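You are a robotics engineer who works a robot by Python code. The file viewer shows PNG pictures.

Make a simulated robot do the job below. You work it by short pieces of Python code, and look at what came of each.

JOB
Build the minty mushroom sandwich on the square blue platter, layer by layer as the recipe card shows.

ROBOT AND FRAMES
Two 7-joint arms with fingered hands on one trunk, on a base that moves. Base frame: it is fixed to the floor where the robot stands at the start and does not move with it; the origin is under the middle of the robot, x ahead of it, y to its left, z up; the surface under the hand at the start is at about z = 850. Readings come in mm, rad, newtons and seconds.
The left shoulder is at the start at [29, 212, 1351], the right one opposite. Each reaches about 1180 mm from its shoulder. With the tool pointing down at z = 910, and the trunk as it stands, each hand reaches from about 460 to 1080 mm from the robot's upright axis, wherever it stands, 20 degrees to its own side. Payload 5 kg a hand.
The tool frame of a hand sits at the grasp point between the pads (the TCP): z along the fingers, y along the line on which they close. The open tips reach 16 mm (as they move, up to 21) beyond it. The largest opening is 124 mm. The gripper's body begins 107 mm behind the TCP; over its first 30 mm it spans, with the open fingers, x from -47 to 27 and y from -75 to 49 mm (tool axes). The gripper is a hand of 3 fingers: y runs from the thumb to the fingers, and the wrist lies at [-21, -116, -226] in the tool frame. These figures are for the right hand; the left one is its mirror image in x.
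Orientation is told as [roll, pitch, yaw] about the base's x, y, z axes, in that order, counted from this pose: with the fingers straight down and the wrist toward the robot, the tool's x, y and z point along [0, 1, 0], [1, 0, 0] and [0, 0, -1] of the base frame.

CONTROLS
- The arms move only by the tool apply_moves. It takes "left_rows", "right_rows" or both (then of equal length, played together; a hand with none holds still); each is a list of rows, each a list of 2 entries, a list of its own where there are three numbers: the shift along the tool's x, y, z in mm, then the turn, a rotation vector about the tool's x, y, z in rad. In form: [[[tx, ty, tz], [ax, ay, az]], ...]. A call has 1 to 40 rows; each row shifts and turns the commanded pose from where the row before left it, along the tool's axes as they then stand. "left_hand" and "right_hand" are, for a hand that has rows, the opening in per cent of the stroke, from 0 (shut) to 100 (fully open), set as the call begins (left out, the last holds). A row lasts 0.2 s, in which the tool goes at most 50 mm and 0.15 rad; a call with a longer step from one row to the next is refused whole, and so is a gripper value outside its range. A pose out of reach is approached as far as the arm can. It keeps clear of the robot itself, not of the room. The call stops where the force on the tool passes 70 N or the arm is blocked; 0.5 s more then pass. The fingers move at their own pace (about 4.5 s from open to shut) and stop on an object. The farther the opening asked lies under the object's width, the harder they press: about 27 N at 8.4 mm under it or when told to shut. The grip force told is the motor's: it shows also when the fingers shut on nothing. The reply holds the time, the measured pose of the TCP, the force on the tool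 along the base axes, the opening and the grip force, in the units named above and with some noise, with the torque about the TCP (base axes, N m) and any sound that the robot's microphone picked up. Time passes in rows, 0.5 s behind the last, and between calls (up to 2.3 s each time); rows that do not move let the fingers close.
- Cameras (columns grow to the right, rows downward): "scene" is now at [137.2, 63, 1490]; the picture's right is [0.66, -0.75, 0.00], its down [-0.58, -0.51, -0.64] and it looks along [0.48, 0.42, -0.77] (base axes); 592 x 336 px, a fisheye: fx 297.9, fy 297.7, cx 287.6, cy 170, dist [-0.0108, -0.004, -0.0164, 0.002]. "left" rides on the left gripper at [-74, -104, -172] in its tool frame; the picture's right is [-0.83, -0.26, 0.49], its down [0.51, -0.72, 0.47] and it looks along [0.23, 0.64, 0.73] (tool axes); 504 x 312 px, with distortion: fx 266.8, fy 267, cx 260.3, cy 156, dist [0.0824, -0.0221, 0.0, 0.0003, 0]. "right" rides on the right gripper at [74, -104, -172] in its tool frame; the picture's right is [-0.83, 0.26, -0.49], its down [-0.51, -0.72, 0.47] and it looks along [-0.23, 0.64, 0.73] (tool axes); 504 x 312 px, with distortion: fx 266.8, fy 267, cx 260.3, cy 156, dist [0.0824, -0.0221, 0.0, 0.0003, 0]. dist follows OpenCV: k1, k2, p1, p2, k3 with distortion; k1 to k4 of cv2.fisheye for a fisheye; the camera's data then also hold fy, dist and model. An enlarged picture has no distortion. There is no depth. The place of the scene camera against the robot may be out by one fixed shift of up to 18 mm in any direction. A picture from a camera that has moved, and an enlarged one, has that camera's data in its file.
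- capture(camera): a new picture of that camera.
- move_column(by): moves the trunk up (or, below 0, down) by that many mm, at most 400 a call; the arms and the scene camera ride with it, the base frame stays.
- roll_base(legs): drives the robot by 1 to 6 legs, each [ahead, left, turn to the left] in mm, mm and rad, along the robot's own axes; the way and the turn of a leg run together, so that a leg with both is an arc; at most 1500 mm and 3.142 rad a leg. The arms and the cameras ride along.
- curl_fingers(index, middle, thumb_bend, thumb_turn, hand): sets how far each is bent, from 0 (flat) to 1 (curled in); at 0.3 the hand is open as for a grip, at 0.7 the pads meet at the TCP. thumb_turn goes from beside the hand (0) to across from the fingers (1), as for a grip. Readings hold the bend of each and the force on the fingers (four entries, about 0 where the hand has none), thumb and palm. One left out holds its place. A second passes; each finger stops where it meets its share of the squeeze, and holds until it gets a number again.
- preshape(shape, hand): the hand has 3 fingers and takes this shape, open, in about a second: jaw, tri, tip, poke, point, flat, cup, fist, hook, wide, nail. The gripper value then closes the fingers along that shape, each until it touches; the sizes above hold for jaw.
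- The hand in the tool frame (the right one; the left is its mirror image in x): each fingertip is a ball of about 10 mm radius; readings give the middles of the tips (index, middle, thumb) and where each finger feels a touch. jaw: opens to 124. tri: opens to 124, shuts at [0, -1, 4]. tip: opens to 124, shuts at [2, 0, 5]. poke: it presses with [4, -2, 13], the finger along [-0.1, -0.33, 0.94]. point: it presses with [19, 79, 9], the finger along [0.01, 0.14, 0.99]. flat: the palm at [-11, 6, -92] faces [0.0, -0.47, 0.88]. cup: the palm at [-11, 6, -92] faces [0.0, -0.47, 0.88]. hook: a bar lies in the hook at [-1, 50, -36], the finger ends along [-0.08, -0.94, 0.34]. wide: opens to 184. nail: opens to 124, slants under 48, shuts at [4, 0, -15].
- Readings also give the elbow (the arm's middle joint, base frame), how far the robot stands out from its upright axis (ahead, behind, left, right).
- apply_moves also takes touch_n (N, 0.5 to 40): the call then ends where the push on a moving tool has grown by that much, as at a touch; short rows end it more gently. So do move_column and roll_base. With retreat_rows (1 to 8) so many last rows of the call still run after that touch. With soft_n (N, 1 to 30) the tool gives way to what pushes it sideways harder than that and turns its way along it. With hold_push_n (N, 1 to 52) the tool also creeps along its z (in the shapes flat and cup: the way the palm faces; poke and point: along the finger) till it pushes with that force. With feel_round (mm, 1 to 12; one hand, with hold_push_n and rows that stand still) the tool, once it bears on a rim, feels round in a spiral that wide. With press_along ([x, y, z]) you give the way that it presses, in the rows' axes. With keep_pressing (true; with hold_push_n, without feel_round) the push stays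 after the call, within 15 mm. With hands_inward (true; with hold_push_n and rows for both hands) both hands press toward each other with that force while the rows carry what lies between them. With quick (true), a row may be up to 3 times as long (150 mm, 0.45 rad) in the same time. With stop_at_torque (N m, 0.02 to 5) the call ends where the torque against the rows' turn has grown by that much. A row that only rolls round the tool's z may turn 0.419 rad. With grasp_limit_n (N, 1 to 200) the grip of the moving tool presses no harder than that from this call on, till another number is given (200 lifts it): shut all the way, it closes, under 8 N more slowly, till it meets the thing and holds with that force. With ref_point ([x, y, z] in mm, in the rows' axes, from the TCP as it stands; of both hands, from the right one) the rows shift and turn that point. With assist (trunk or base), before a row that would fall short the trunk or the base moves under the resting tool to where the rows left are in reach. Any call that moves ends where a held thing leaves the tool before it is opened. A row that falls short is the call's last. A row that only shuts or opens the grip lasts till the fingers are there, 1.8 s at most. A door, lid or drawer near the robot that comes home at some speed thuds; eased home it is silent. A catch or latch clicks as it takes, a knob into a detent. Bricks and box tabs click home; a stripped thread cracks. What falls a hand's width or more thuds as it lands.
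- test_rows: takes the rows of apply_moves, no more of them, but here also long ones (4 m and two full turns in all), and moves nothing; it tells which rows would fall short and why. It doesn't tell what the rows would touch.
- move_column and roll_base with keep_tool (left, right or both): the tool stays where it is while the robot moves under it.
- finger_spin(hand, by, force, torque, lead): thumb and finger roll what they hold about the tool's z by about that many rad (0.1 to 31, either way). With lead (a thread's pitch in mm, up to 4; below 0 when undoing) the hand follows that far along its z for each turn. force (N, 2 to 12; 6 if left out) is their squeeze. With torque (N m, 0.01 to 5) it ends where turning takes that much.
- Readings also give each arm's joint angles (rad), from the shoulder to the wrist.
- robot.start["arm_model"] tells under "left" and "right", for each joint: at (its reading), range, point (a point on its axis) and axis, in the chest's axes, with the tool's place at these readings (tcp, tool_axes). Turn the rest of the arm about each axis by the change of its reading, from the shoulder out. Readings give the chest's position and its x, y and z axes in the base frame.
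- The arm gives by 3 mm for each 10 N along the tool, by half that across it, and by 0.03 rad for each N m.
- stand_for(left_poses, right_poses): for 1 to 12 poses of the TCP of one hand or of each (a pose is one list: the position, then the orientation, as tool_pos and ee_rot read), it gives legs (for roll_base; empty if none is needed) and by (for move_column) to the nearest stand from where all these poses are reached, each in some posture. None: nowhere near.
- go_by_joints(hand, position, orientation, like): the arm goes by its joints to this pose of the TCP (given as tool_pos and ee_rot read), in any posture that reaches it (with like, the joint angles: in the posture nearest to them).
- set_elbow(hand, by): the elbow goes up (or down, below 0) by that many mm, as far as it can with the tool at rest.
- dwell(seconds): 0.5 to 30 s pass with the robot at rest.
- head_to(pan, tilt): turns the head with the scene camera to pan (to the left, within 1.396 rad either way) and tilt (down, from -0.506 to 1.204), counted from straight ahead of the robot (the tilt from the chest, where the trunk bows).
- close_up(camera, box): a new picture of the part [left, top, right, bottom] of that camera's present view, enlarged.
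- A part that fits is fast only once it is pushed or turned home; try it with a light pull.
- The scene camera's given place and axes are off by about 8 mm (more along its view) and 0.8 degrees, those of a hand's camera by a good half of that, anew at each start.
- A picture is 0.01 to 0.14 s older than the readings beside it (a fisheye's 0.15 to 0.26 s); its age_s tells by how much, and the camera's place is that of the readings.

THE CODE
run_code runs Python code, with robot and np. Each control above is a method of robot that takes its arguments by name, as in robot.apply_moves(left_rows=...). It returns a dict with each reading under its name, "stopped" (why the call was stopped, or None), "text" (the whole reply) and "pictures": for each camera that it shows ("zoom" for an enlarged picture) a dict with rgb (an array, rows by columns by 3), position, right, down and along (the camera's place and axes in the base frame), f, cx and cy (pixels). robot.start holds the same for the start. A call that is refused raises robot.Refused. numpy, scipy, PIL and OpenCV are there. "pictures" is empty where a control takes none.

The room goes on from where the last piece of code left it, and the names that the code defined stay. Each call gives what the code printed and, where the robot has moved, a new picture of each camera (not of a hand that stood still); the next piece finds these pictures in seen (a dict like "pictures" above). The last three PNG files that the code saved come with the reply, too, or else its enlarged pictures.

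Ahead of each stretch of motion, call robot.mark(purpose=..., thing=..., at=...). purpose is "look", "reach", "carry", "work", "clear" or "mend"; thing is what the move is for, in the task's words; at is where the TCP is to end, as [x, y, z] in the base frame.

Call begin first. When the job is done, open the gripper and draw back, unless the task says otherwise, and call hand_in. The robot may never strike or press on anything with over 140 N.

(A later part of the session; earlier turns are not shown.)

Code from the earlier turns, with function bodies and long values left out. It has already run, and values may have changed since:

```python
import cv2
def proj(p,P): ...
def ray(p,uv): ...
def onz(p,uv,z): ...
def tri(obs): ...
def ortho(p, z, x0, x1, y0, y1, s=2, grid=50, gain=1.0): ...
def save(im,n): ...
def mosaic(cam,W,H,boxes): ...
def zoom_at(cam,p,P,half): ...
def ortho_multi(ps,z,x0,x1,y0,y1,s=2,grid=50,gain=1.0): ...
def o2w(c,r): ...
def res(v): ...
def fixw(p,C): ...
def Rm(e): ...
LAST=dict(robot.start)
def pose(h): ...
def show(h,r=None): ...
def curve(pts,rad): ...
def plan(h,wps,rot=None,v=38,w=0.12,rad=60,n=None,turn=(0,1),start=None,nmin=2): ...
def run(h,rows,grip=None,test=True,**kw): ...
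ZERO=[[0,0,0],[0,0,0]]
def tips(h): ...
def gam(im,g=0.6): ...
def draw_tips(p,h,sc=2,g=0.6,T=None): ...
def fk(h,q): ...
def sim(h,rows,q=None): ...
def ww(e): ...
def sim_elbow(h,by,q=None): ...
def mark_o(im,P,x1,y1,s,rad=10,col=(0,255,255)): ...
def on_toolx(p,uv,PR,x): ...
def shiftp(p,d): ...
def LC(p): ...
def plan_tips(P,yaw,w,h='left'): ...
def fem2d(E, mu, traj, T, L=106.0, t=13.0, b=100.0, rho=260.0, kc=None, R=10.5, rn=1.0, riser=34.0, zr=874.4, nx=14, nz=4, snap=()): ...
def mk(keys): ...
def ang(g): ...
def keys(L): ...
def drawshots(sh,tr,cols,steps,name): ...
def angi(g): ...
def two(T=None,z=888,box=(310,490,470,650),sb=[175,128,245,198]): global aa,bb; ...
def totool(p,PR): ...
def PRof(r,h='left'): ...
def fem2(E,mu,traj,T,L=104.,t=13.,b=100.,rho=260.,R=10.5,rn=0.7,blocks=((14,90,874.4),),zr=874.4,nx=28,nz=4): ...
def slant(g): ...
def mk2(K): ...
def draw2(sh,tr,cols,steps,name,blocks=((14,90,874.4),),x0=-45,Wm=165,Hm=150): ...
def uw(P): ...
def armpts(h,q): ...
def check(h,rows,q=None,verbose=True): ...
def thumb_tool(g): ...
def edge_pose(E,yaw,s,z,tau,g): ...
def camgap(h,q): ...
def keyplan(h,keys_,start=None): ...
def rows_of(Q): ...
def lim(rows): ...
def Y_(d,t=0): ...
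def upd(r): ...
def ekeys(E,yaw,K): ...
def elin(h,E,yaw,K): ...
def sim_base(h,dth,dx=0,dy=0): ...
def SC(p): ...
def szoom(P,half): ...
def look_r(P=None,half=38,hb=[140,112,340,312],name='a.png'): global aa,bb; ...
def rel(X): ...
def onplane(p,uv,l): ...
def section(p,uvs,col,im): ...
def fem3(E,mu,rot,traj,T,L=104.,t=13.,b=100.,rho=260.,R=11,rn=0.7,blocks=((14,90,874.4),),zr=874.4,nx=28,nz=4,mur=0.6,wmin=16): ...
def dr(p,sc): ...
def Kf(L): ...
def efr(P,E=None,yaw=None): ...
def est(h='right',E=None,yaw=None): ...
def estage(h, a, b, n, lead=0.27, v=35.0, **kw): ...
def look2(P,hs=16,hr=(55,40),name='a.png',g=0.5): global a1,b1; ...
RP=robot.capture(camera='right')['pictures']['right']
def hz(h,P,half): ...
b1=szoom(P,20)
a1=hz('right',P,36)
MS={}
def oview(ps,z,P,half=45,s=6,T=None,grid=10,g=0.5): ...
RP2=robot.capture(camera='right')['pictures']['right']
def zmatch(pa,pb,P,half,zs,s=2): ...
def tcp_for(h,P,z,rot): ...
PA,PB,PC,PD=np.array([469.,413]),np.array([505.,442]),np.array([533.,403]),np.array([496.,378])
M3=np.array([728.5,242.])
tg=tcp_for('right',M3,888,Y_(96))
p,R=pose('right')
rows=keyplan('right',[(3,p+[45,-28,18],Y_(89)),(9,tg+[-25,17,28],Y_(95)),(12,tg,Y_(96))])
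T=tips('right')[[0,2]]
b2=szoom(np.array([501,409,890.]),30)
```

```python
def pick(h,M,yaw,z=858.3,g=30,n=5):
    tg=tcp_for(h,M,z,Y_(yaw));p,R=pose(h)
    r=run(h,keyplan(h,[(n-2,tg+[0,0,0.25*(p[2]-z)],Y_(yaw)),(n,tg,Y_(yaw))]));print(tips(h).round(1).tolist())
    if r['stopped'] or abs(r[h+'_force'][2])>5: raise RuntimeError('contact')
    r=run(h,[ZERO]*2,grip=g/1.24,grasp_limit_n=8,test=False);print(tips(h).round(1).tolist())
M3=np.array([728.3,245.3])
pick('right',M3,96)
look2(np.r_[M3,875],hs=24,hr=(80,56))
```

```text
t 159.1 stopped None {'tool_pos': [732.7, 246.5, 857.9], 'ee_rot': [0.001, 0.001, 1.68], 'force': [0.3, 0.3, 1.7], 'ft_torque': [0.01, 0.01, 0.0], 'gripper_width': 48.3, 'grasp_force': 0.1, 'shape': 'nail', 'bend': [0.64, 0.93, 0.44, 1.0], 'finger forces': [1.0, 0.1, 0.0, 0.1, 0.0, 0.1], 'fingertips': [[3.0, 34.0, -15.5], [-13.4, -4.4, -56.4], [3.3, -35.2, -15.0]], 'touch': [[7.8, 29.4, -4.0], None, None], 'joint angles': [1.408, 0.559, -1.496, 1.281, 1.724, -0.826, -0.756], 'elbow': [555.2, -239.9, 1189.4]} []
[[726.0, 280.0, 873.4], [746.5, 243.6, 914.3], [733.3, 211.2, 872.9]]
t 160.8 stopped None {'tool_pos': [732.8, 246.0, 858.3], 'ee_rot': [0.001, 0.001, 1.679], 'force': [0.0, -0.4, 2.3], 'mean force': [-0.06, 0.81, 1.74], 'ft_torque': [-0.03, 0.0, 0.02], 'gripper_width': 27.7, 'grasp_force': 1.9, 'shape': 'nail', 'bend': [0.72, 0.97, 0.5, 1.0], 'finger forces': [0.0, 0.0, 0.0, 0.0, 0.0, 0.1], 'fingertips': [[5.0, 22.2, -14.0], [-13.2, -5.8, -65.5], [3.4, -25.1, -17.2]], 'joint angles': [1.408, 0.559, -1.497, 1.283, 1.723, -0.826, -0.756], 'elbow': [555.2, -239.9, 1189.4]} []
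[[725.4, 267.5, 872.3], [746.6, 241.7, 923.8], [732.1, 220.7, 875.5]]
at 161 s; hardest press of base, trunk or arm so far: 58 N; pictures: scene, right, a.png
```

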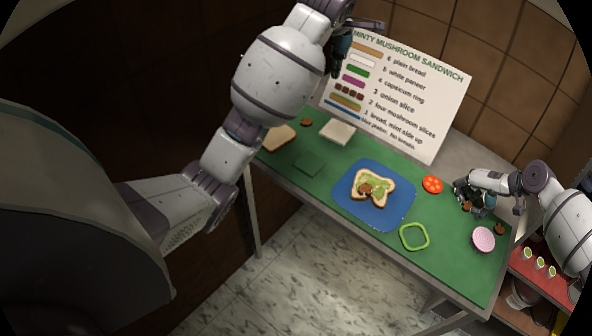

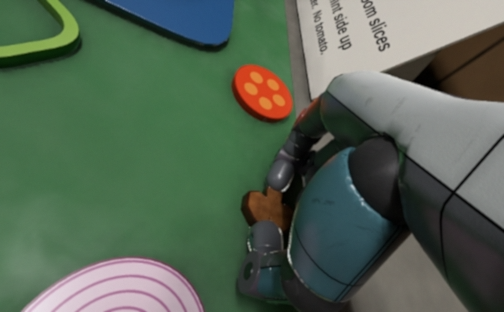

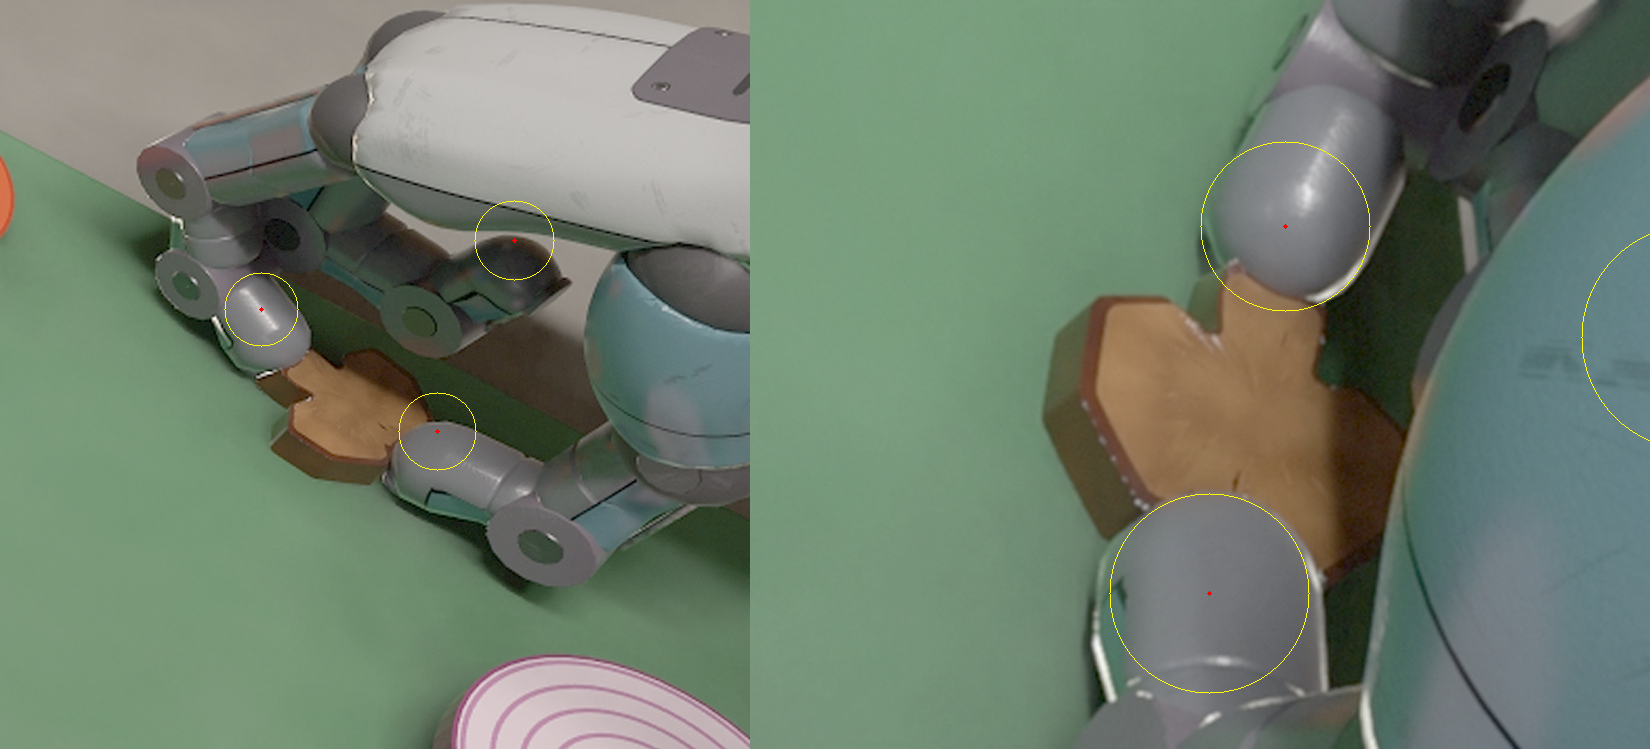

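```python
tg=tcp_for('right',PC,884.5,Y_(80))
robot.mark(purpose='carry',thing='mushroom slice',at=[float(x) for x in tg])
p,R=pose('right')
rows=keyplan('right',[(3,p+[-2,1,24],Y_(96)),(5,p+[-28,22,50],Y_(94)),(11,tg+[20,-16,26],Y_(82)),(15,tg,Y_(80))]);print(lim(rows))
r=run('right',rows);print(tips('right').round(1))
look2(np.r_[PC,895],hs=30,hr=(90,62))
```

```text
(np.float64(39.7), np.float64(0.043))
t 164.2 stopped None {'tool_pos': [537.7, 403.9, 883.3], 'ee_rot': [-0.002, 0.004, 1.394], 'force': [0.0, -0.3, 1.5], 'ft_torque': [0.0, 0.02, -0.04], 'gripper_width': 26.3, 'grasp_force': 0.7, 'shape': 'nail', 'bend': [0.71, 0.94, 0.5, 1.0], 'finger forces': [0.0, 0.0, 0.0, 0.0, 0.0, 0.0], 'fingertips': [[3.7, 23.2, -14.1], [-13.0, -4.0, -59.2], [2.5, -26.3, -16.0]], 'joint angles': [1.447, 0.368, -1.628, 1.627, 0.979, -0.805, 0.412], 'elbow': [558.0, -147.6, 1187.8]} []
[[538.1 427.4 897.3]
 [549.7 397.9 942.5]
 [530.6 378.5 899.4]]
at 164 s; hardest press of base, trunk or arm so far: 58 N; pictures: scene, right, a.png
```

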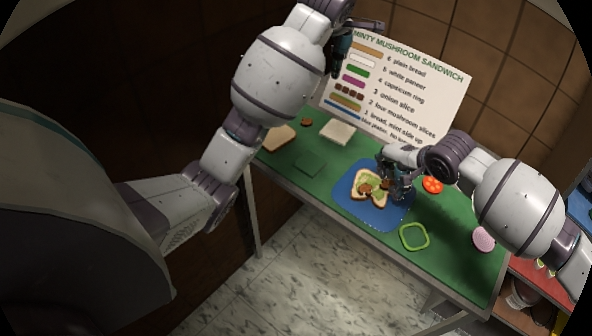

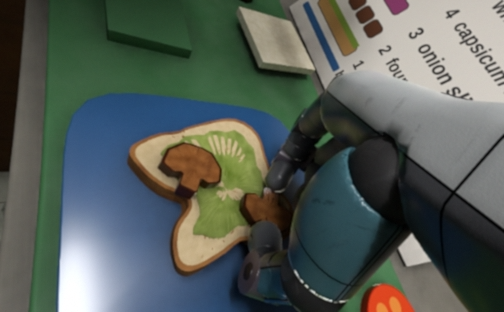

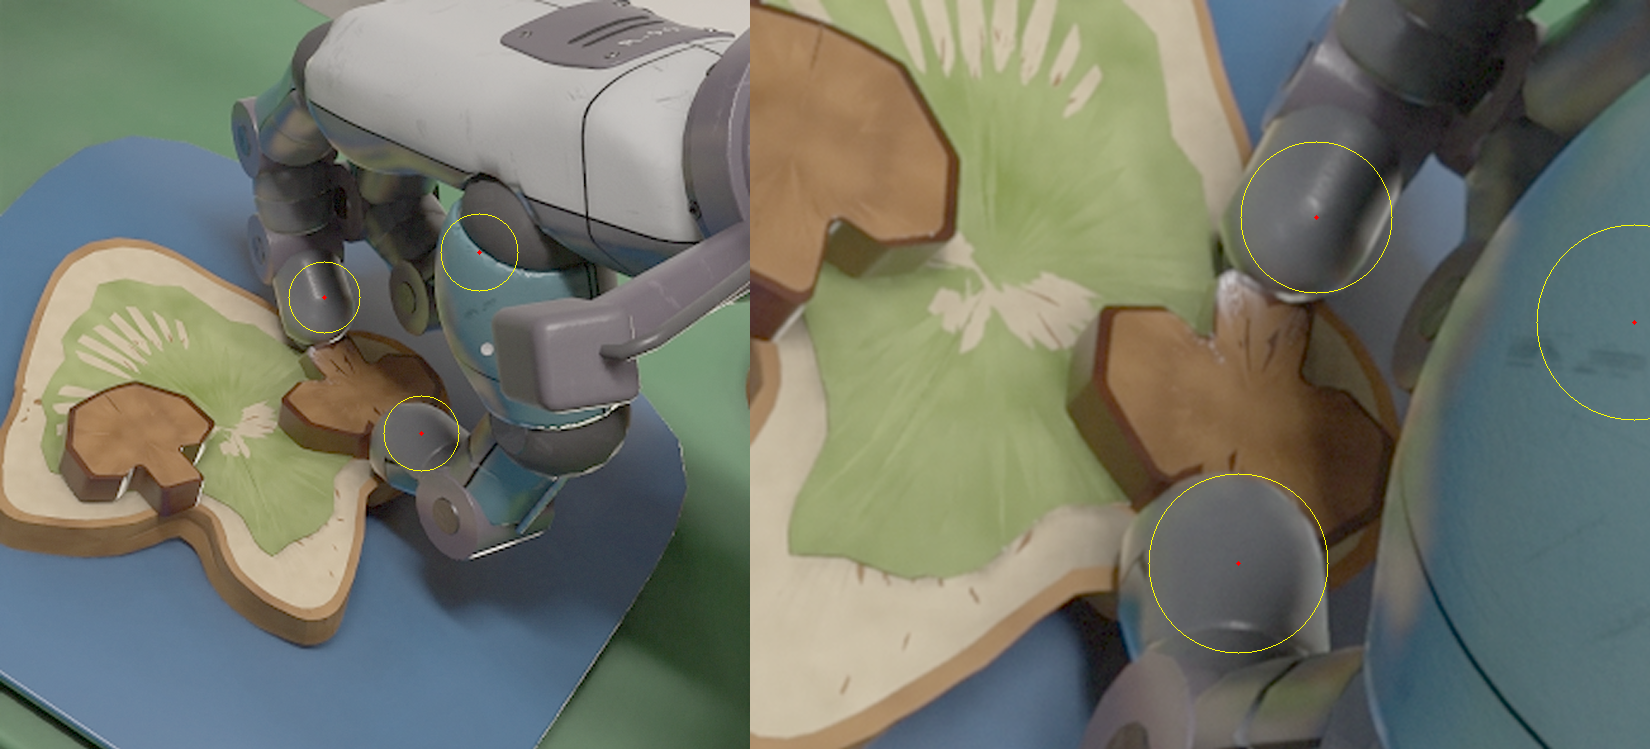

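```python
M4=np.array([773.5,128.])
p,R=pose('right')
robot.mark(purpose='clear',thing='mushroom slice',at=[float(x) for x in p+[3,-3,26]])
r=run('right',keyplan('right',[(2,p+[0,0,1.5],Y_(80)),(5,p+[3,-3,26],Y_(80))]),grip=48/1.24,grasp_limit_n=10)
tg=tcp_for('right',M4,892,Y_(42))
robot.mark(purpose='reach',thing='mushroom slice',at=[float(tg[0]),float(tg[1]),858])
p,R=pose('right')
rows=keyplan('right',[(3,p+[38,-42,18],Y_(75)),(10,tg+[-21,24,26],Y_(45)),(13,tg,Y_(42))]);print(lim(rows));check('right',rows)
r=run('right',rows);print(tips('right').round(1))
look2(np.r_[M4,880],hs=24,hr=(90,62))
T=tips('right')[[0,2]]
b2=szoom(np.array([501,409,890.]),30)
save(np.hstack([oview([a1],872,M4,T=np.vstack([T,T.mean(0)])),cv2.resize(gam(b2['rgb']),(540,540))]),'o.png')
RP4=robot.capture(camera='right')['pictures']['right']
```

```text
t 165.7 stopped None {'tool_pos': [539.9, 400.5, 907.2], 'ee_rot': [-0.002, 0.003, 1.394], 'force': [0.5, 0.8, 0.4], 'ft_torque': [-0.03, 0.01, 0.03], 'gripper_width': 48.1, 'grasp_force': 0.0, 'shape': 'nail', 'bend': [0.64, 0.93, 0.44, 1.0], 'finger forces': [0.1, 0.0, 0.0, 0.0, 0.0, 0.1], 'fingertips': [[2.6, 34.9, -14.9], [-13.2, -4.5, -57.2], [2.7, -34.6, -16.0]], 'joint angles': [1.471, 0.382, -1.609, 1.66, 1.002, -0.834, 0.412], 'elbow': [562.2, -152.2, 1201.2]} []
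(np.float64(48.4), np.float64(0.096))
right 13 rows; max w elbow/fore/mid/wrist [-370. -246. -103.   40.] end w [-541. -463. -353. -243.] min y [-362. -244. -105.   34.] min z [1206. 1177. 1149. 1117.] max u [454. 526. 569. 660.] 
   end q [ 1.41  0.83 -1.52  1.65  0.87 -0.82  0.71] max|q6| 0.86 elbow [ 532. -362. 1221.]
t 168.7 stopped None {'tool_pos': [776.0, 127.3, 893.8], 'ee_rot': [0.007, -0.002, 0.74], 'force': [-0.2, -0.5, 0.5], 'ft_torque': [0.02, -0.04, 0.03], 'gripper_width': 48.1, 'grasp_force': 0.1, 'shape': 'nail', 'bend': [0.64, 0.93, 0.44, 1.0], 'finger forces': [0.0, 0.0, 0.0, 0.0, 0.0, 0.0], 'fingertips': [[2.6, 34.9, -14.9], [-13.2, -4.5, -57.2], [2.7, -34.6, -16.0]], 'joint angles': [1.415, 0.827, -1.522, 1.646, 0.887, -0.808, 0.696], 'elbow': [534.7, -364.4, 1221.7]} []
[[800.1 152.7 908.8]
 [781.8 114.1 950.9]
 [748.7 105.9 909.7]]
at 169 s; hardest press of base, trunk or arm so far: 58 N; pictures: scene, right, a.png, o.png
```

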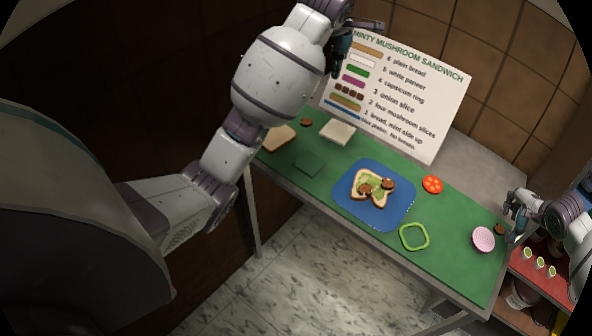

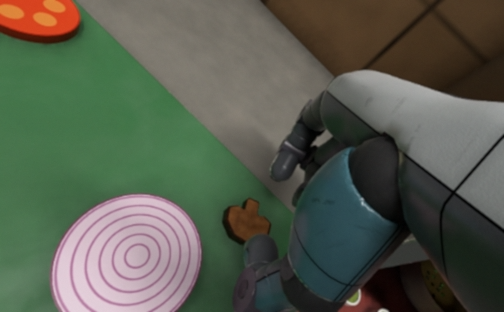

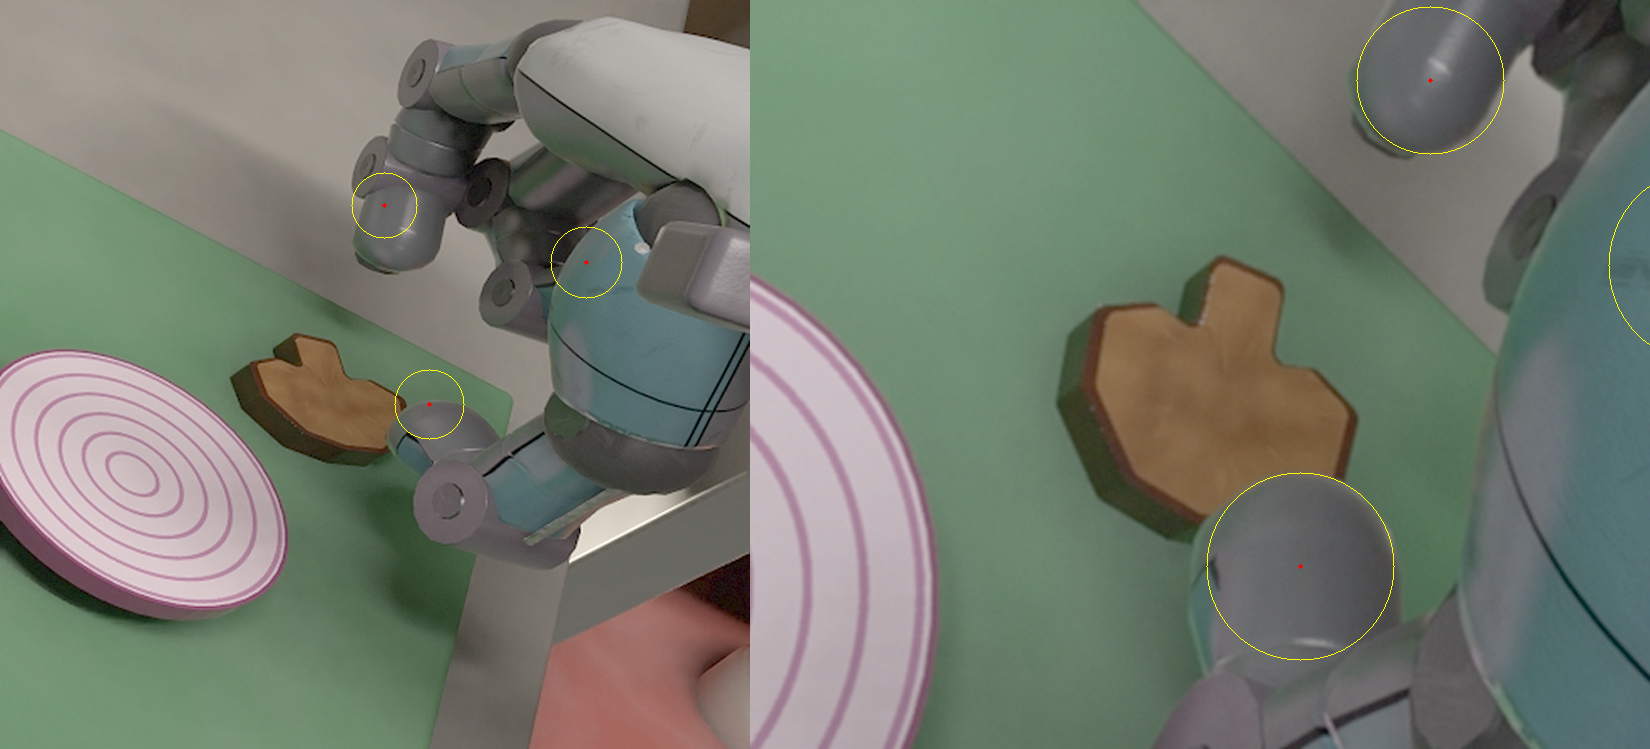

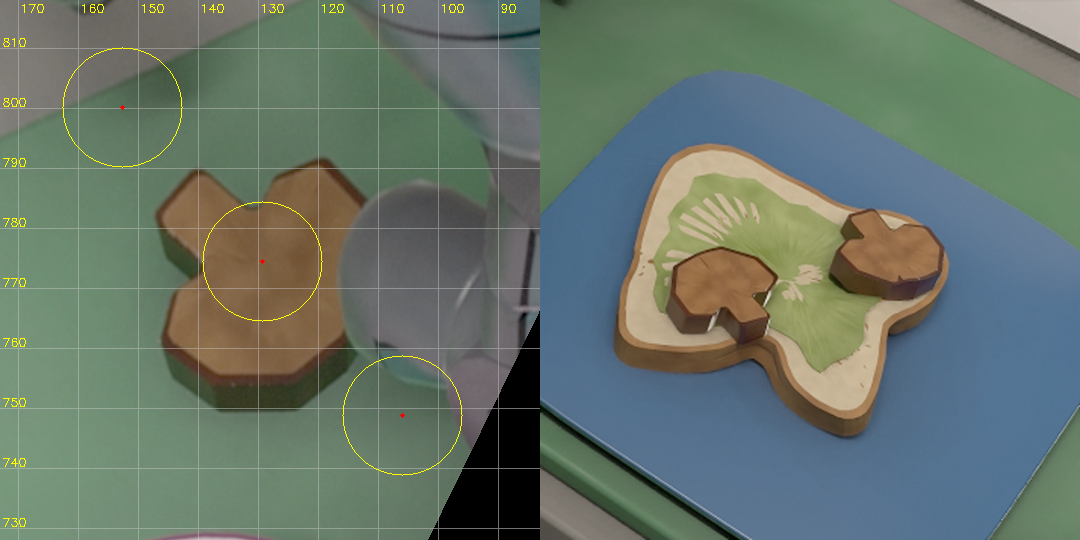

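```python
M4=np.array([772,130.5])
pick('right',M4,42,g=32)
look2(np.r_[M4,875],hs=24,hr=(80,56))
RP5=robot.capture(camera='right')['pictures']['right']
tg=tcp_for('right',PD,886,Y_(-9))
p,R=pose('right')
rows=keyplan('right',[(3,p+[-2,2,28],Y_(42)),(5,p+[-26,26,56],Y_(38)),(13,tg+[20,-18,30],Y_(-5)),(17,tg,Y_(-9))]);print(lim(rows));check('right',rows)
print(robot.test_rows(right_rows=rows)['text'][:300])
b2=szoom(np.array([501,409,890.]),30)
save(oview([b2],[887,897],(501,409),half=75,s=4,grid=20),'o.png')
```

```text
t 170.3 stopped None {'tool_pos': [773.6, 129.7, 856.5], 'ee_rot': [-0.005, -0.002, 0.731], 'force': [0.5, -0.4, 2.5], 'ft_torque': [0.04, -0.06, 0.0], 'gripper_width': 48.5, 'grasp_force': 0.0, 'shape': 'nail', 'bend': [0.65, 0.93, 0.44, 1.0], 'finger forces': [2.5, 0.1, 0.0, 0.0, 0.0, 0.0], 'fingertips': [[2.9, 33.2, -14.4], [-13.2, -4.5, -57.2], [2.7, -34.6, -16.0]], 'touch': [[6.9, 29.1, -4.6], None, None], 'joint angles': [1.381, 0.801, -1.543, 1.611, 0.822, -0.778, 0.74], 'elbow': [530.7, -352.5, 1208.7]} []
[[796.3, 154.1, 871.0], [778.8, 117.0, 913.8], [746.0, 108.6, 872.4]]
t 172.0 stopped None {'tool_pos': [773.1, 129.3, 856.4], 'ee_rot': [-0.005, 0.0, 0.731], 'force': [0.0, 0.5, 1.8], 'mean force': [0.77, 0.64, 2.43], 'ft_torque': [0.04, 0.01, 0.02], 'gripper_width': 28.9, 'grasp_force': 1.8, 'shape': 'nail', 'bend': [0.71, 0.98, 0.5, 1.0], 'finger forces': [0.0, 0.1, 0.0, 0.0, 0.0, 0.0], 'fingertips': [[4.4, 23.2, -15.0], [-13.1, -5.3, -66.8], [2.7, -25.3, -16.3]], 'joint angles': [1.382, 0.801, -1.545, 1.611, 0.826, -0.78, 0.737], 'elbow': [530.7, -352.5, 1208.7]} []
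[[787.4, 148.1, 871.4], [777.7, 116.3, 923.3], [752.4, 114.5, 872.7]]
(np.float64(49.3), np.float64(0.122))
right 17 rows; max w elbow/fore/mid/wrist [-245. -105.   44.  194.] end w [-245. -105.   44.  194.] min y [-358. -240. -101.   37.] min z [1106. 1095. 1103. 1088.] max u [443. 487. 563. 660.] 
   end q [ 1.26  0.14 -1.5   1.69  0.44 -1.91  1.95] max|q6| 1.91 elbow [ 497.  -55. 1106.]
every row is in reach
right fingertips at the last pose, as now bent (base frame): [[522.0, 374.0, 902.0], [491.0, 361.0, 954.0], [474.0, 381.0, 904.0]]
at 172 s; hardest press of base, trunk or arm so far: 58 N; pictures: scene, right, a.png, o.png
```

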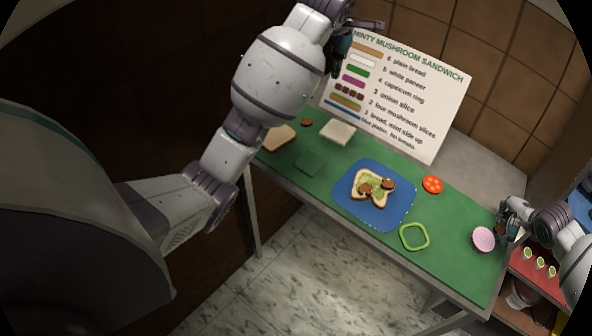

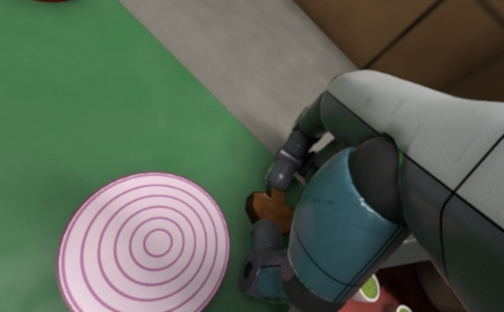

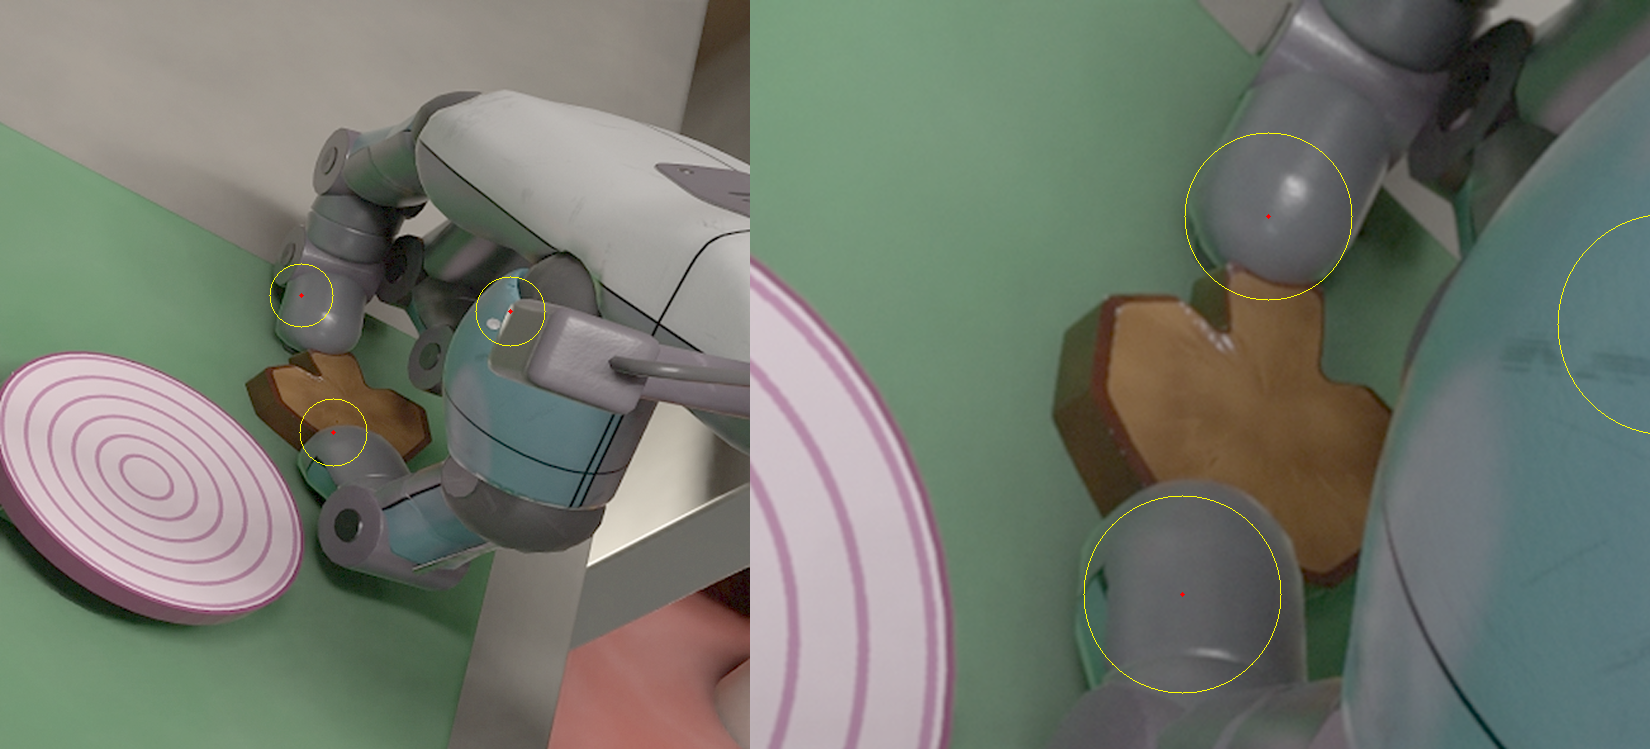

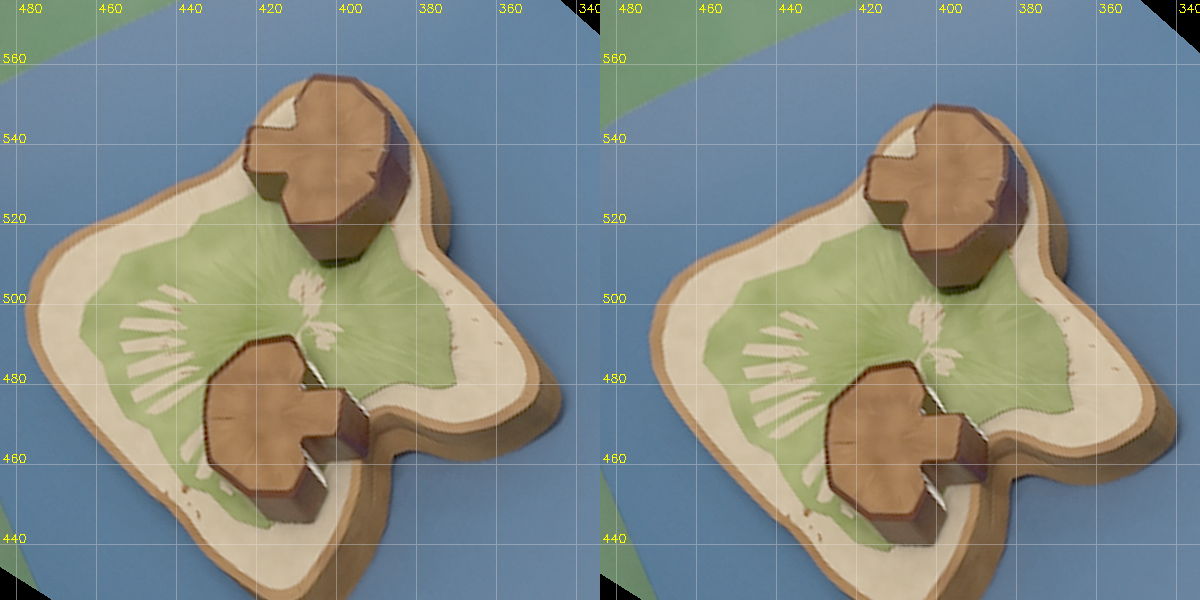

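```python
PD=np.array([495.,374.])
tg=tcp_for('right',PD,885,Y_(-9))
robot.mark(purpose='carry',thing='mushroom slice',at=[float(x) for x in tg])
rows=keyplan('right',[(3,p+[-2,2,28],Y_(42)),(5,p+[-26,26,56],Y_(38)),(14,tg+[18,-18,30],Y_(-5)),(18,tg,Y_(-9))]);print(lim(rows))
r=run('right',rows);print(tips('right').round(1))
look2(np.r_[PD,895],hs=30,hr=(110,76))
```

```text
(np.float64(43.1), np.float64(0.107))
t 173.2 stopped stopped in row 4 (right hand): the held thing left the tool; the commanded pose is now the measured one {'tool_pos': [764.7, 138.3, 897.4], 'ee_rot': [-0.002, 0.0, 0.711], 'force': [0.1, 0.6, 0.6], 'ft_torque': [-0.01, -0.04, 0.0], 'gripper_width': 32.5, 'grasp_force': 0.1, 'shape': 'nail', 'bend': [0.71, 0.93, 0.5, 1.0], 'finger forces': [0.0, 0.1, 0.0, 0.0, 0.0, 0.0], 'fingertips': [[3.9, 25.9, -14.3], [-13.1, -3.5, -56.7], [3.5, -27.3, -15.4]], 'joint angles': [1.412, 0.813, -1.513, 1.677, 0.838, -0.859, 0.768], 'elbow': [536.3, -358.9, 1217.9]} []
[[781.8 158.2 911.7]
 [770.5 126.2 954.1]
 [741.7 123.2 912.8]]
Traceback (most recent call last):
  File "code105", line 6, in <module>
    look2(np.r_[PD,895],hs=30,hr=(110,76))
    ~~~~~^^^^^^^^^^^^^^^^^^^^^^^^^^^^^^^^^
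  File "code80", line 5, in look2
    a1=robot.close_up(camera='right',box=[int(u-hr[0]),int(v-hr[1]),int(u+hr[0]),int(v+hr[1])])['pictures']['zoom']
       ~~~~~~~~~~~~~~^^^^^^^^^^^^^^^^^^^^^^^^^^^^^^^^^^^^^^^^^^^^^^^^^^^^^^^^^^^^^^^^^^^^^^^^^^
Refused: -737 is not a number from 0 to 504
at 173 s; hardest press of base, trunk or arm so far: 58 N; pictures: scene, right, 460_zoom.png
```

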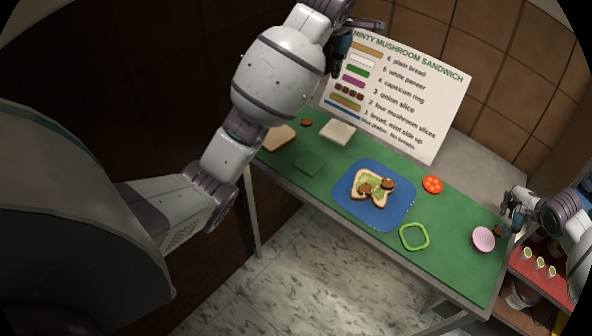

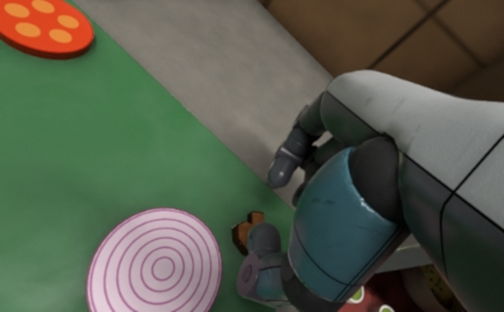

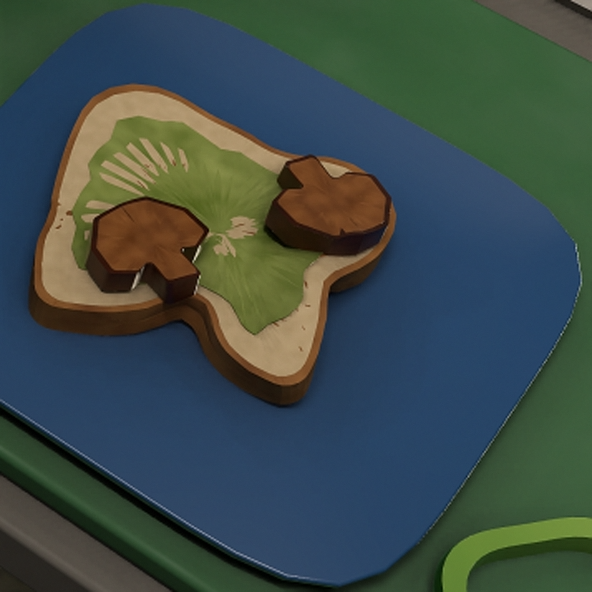

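```python
def look2(P,hs=16,hr=(55,40),name='a.png',g=0.5,h='right'):
    global a1,b1
    b1=szoom(P,hs);u,v=proj(robot.capture(camera=h)['pictures'][h],P)
    v=np.clip(v,hr[1],312-hr[1]);u=np.clip(u,hr[0],504-hr[0])
    a1=robot.close_up(camera=h,box=[int(u-hr[0]),int(v-hr[1]),int(u+hr[0]),int(v+hr[1])])['pictures']['zoom']
    A=draw_tips(a1,h,sc=750/a1['rgb'].shape[0],g=g);B=draw_tips(b1,h,sc=750/b1['rgb'].shape[0],g=g,T=[])
    save(np.hstack([B[:749],A[:749,100:1000]]),name)
look2(np.r_[M4,875],hs=24,hr=(80,56))
save(oview([a1,b1,MS['m4']],872,M4-[4,4]),'o.png')
```

```text
at 173 s; hardest press of base, trunk or arm so far: 58 N; pictures: a.png, o.png
```

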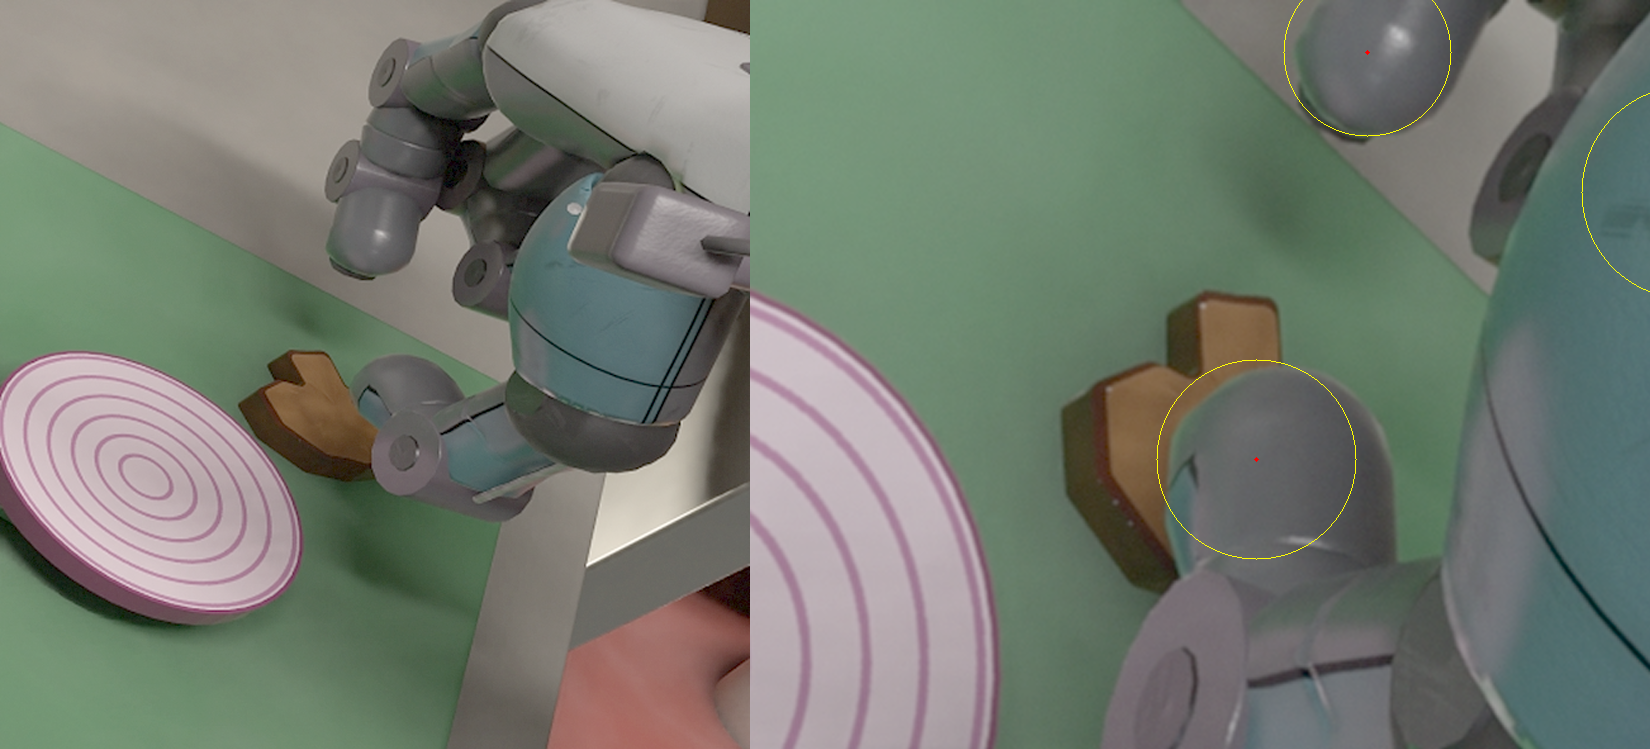

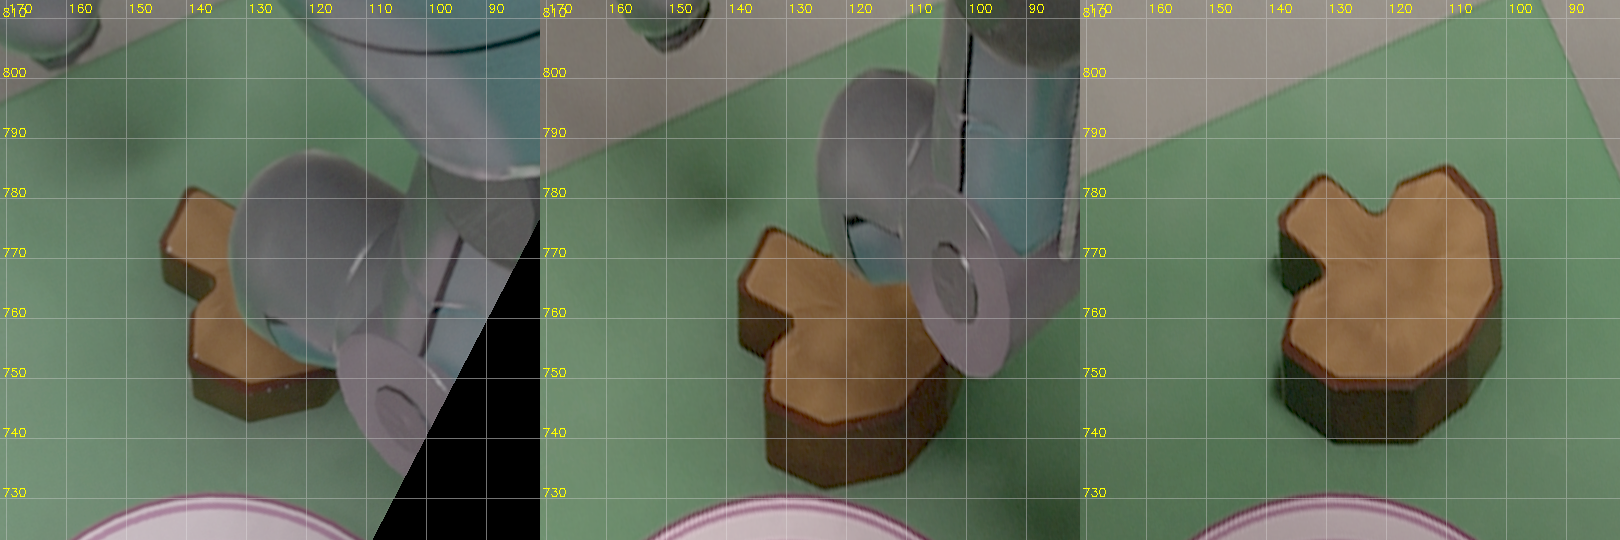

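```python
def pick(h,M,yaw,z=858.0,g=28,n=5,op=None,tilt=2):
    tg=tcp_for(h,M,z,Y_(yaw,tilt));p,R=pose(h)
    r=run(h,keyplan(h,[(n-3,tg+[0,0,0.45*(p[2]-z)],Y_(yaw,tilt)),(n,tg,Y_(yaw,tilt))]),grip=op);print(tips(h).round(1).tolist())
    if r['stopped'] or abs(r[h+'_force'][2])>6: raise RuntimeError('contact')
    look2(np.r_[M,875],hs=24,hr=(80,56),name='b.png',h=h)
    r=run(h,[ZERO]*4,grip=g/1.24,grasp_limit_n=5,hold_push_n=2.5,test=False);print(tips(h).round(1).tolist())
M4=np.array([767.2,125.2])
robot.mark(purpose='mend',thing='mushroom slice',at=[770,124,858])
pick('right',M4,60,n=6,op=48/1.24)
look2(np.r_[M4,875],hs=24,hr=(80,56))
```

```text
Traceback (most recent call last):
  File "code107", line 9, in <module>
    pick('right',M4,60,n=6,op=48/1.24)
    ~~~~^^^^^^^^^^^^^^^^^^^^^^^^^^^^^^
  File "code107", line 3, in pick
    r=run(h,keyplan(h,[(n-3,tg+[0,0,0.45*(p[2]-z)],Y_(yaw,tilt)),(n,tg,Y_(yaw,tilt))]),grip=op);print(tips(h).round(1).tolist())
  File "code6", line 44, in run
    r=upd(robot.apply_moves(**a,**kw));LOG.append(r);show(h,r);return r
          ~~~~~~~~~~~~~~~~~^^^^^^^^^^
Refused: row 2 steps farther than a row can; nothing moved
at 173 s; hardest press of base, trunk or arm so far: 58 N; pictures: scene
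```

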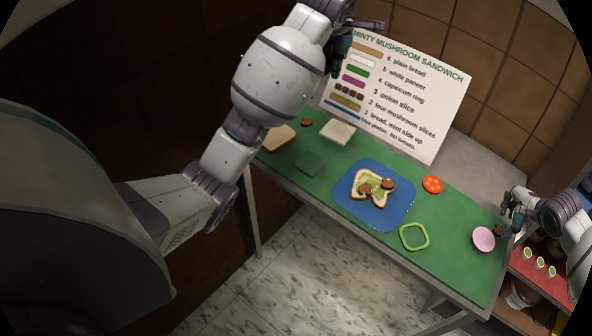

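```python
pick('right',M4,60,n=7,op=48/1.24)
look2(np.r_[M4,875],hs=24,hr=(80,56))
```

```text
t 175.1 stopped None {'tool_pos': [769.8, 124.3, 859.1], 'ee_rot': [0.004, -0.036, 1.049], 'force': [0.0, 0.1, 0.6], 'ft_torque': [0.02, 0.02, 0.01], 'gripper_width': 48.3, 'grasp_force': 0.1, 'shape': 'nail', 'bend': [0.64, 0.93, 0.44, 1.0], 'finger forces': [0.0, 0.1, 0.1, 0.0, 0.1, 0.0], 'fingertips': [[3.4, 34.0, -15.2], [-13.1, -3.5, -56.7], [3.2, -35.0, -15.8]], 'joint angles': [1.419, 0.833, -1.59, 1.562, 1.178, -0.593, 0.201], 'elbow': [529.2, -366.6, 1225.4]} []
[[783.6, 154.9, 875.5], [778.6, 112.9, 915.6], [749.4, 95.0, 873.6]]
t 177.6 stopped None {'tool_pos': [769.9, 124.4, 858.8], 'ee_rot': [0.004, -0.037, 1.047], 'force': [0.1, -1.6, 3.2], 'mean force': [0.53, 0.36, 3.23], 'ft_torque': [0.01, -0.01, -0.01], 'gripper_width': 26.8, 'grasp_force': 0.5, 'shape': 'nail', 'bend': [0.72, 0.95, 0.5, 1.0], 'finger forces': [0.0, 0.1, 0.1, 0.0, 0.1, 0.0], 'fingertips': [[4.1, 23.2, -14.1], [-13.7, -3.5, -61.4], [2.3, -24.7, -16.1]], 'joint angles': [1.417, 0.833, -1.59, 1.562, 1.178, -0.593, 0.201], 'elbow': [529.6, -364.6, 1221.2]} []
[[777.7, 146.0, 873.8], [779.1, 112.4, 920.0], [755.3, 103.6, 874.0]]
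at 178 s; hardest press of base, trunk or arm so far: 58 N; pictures: scene, right, b.png, a.png
```

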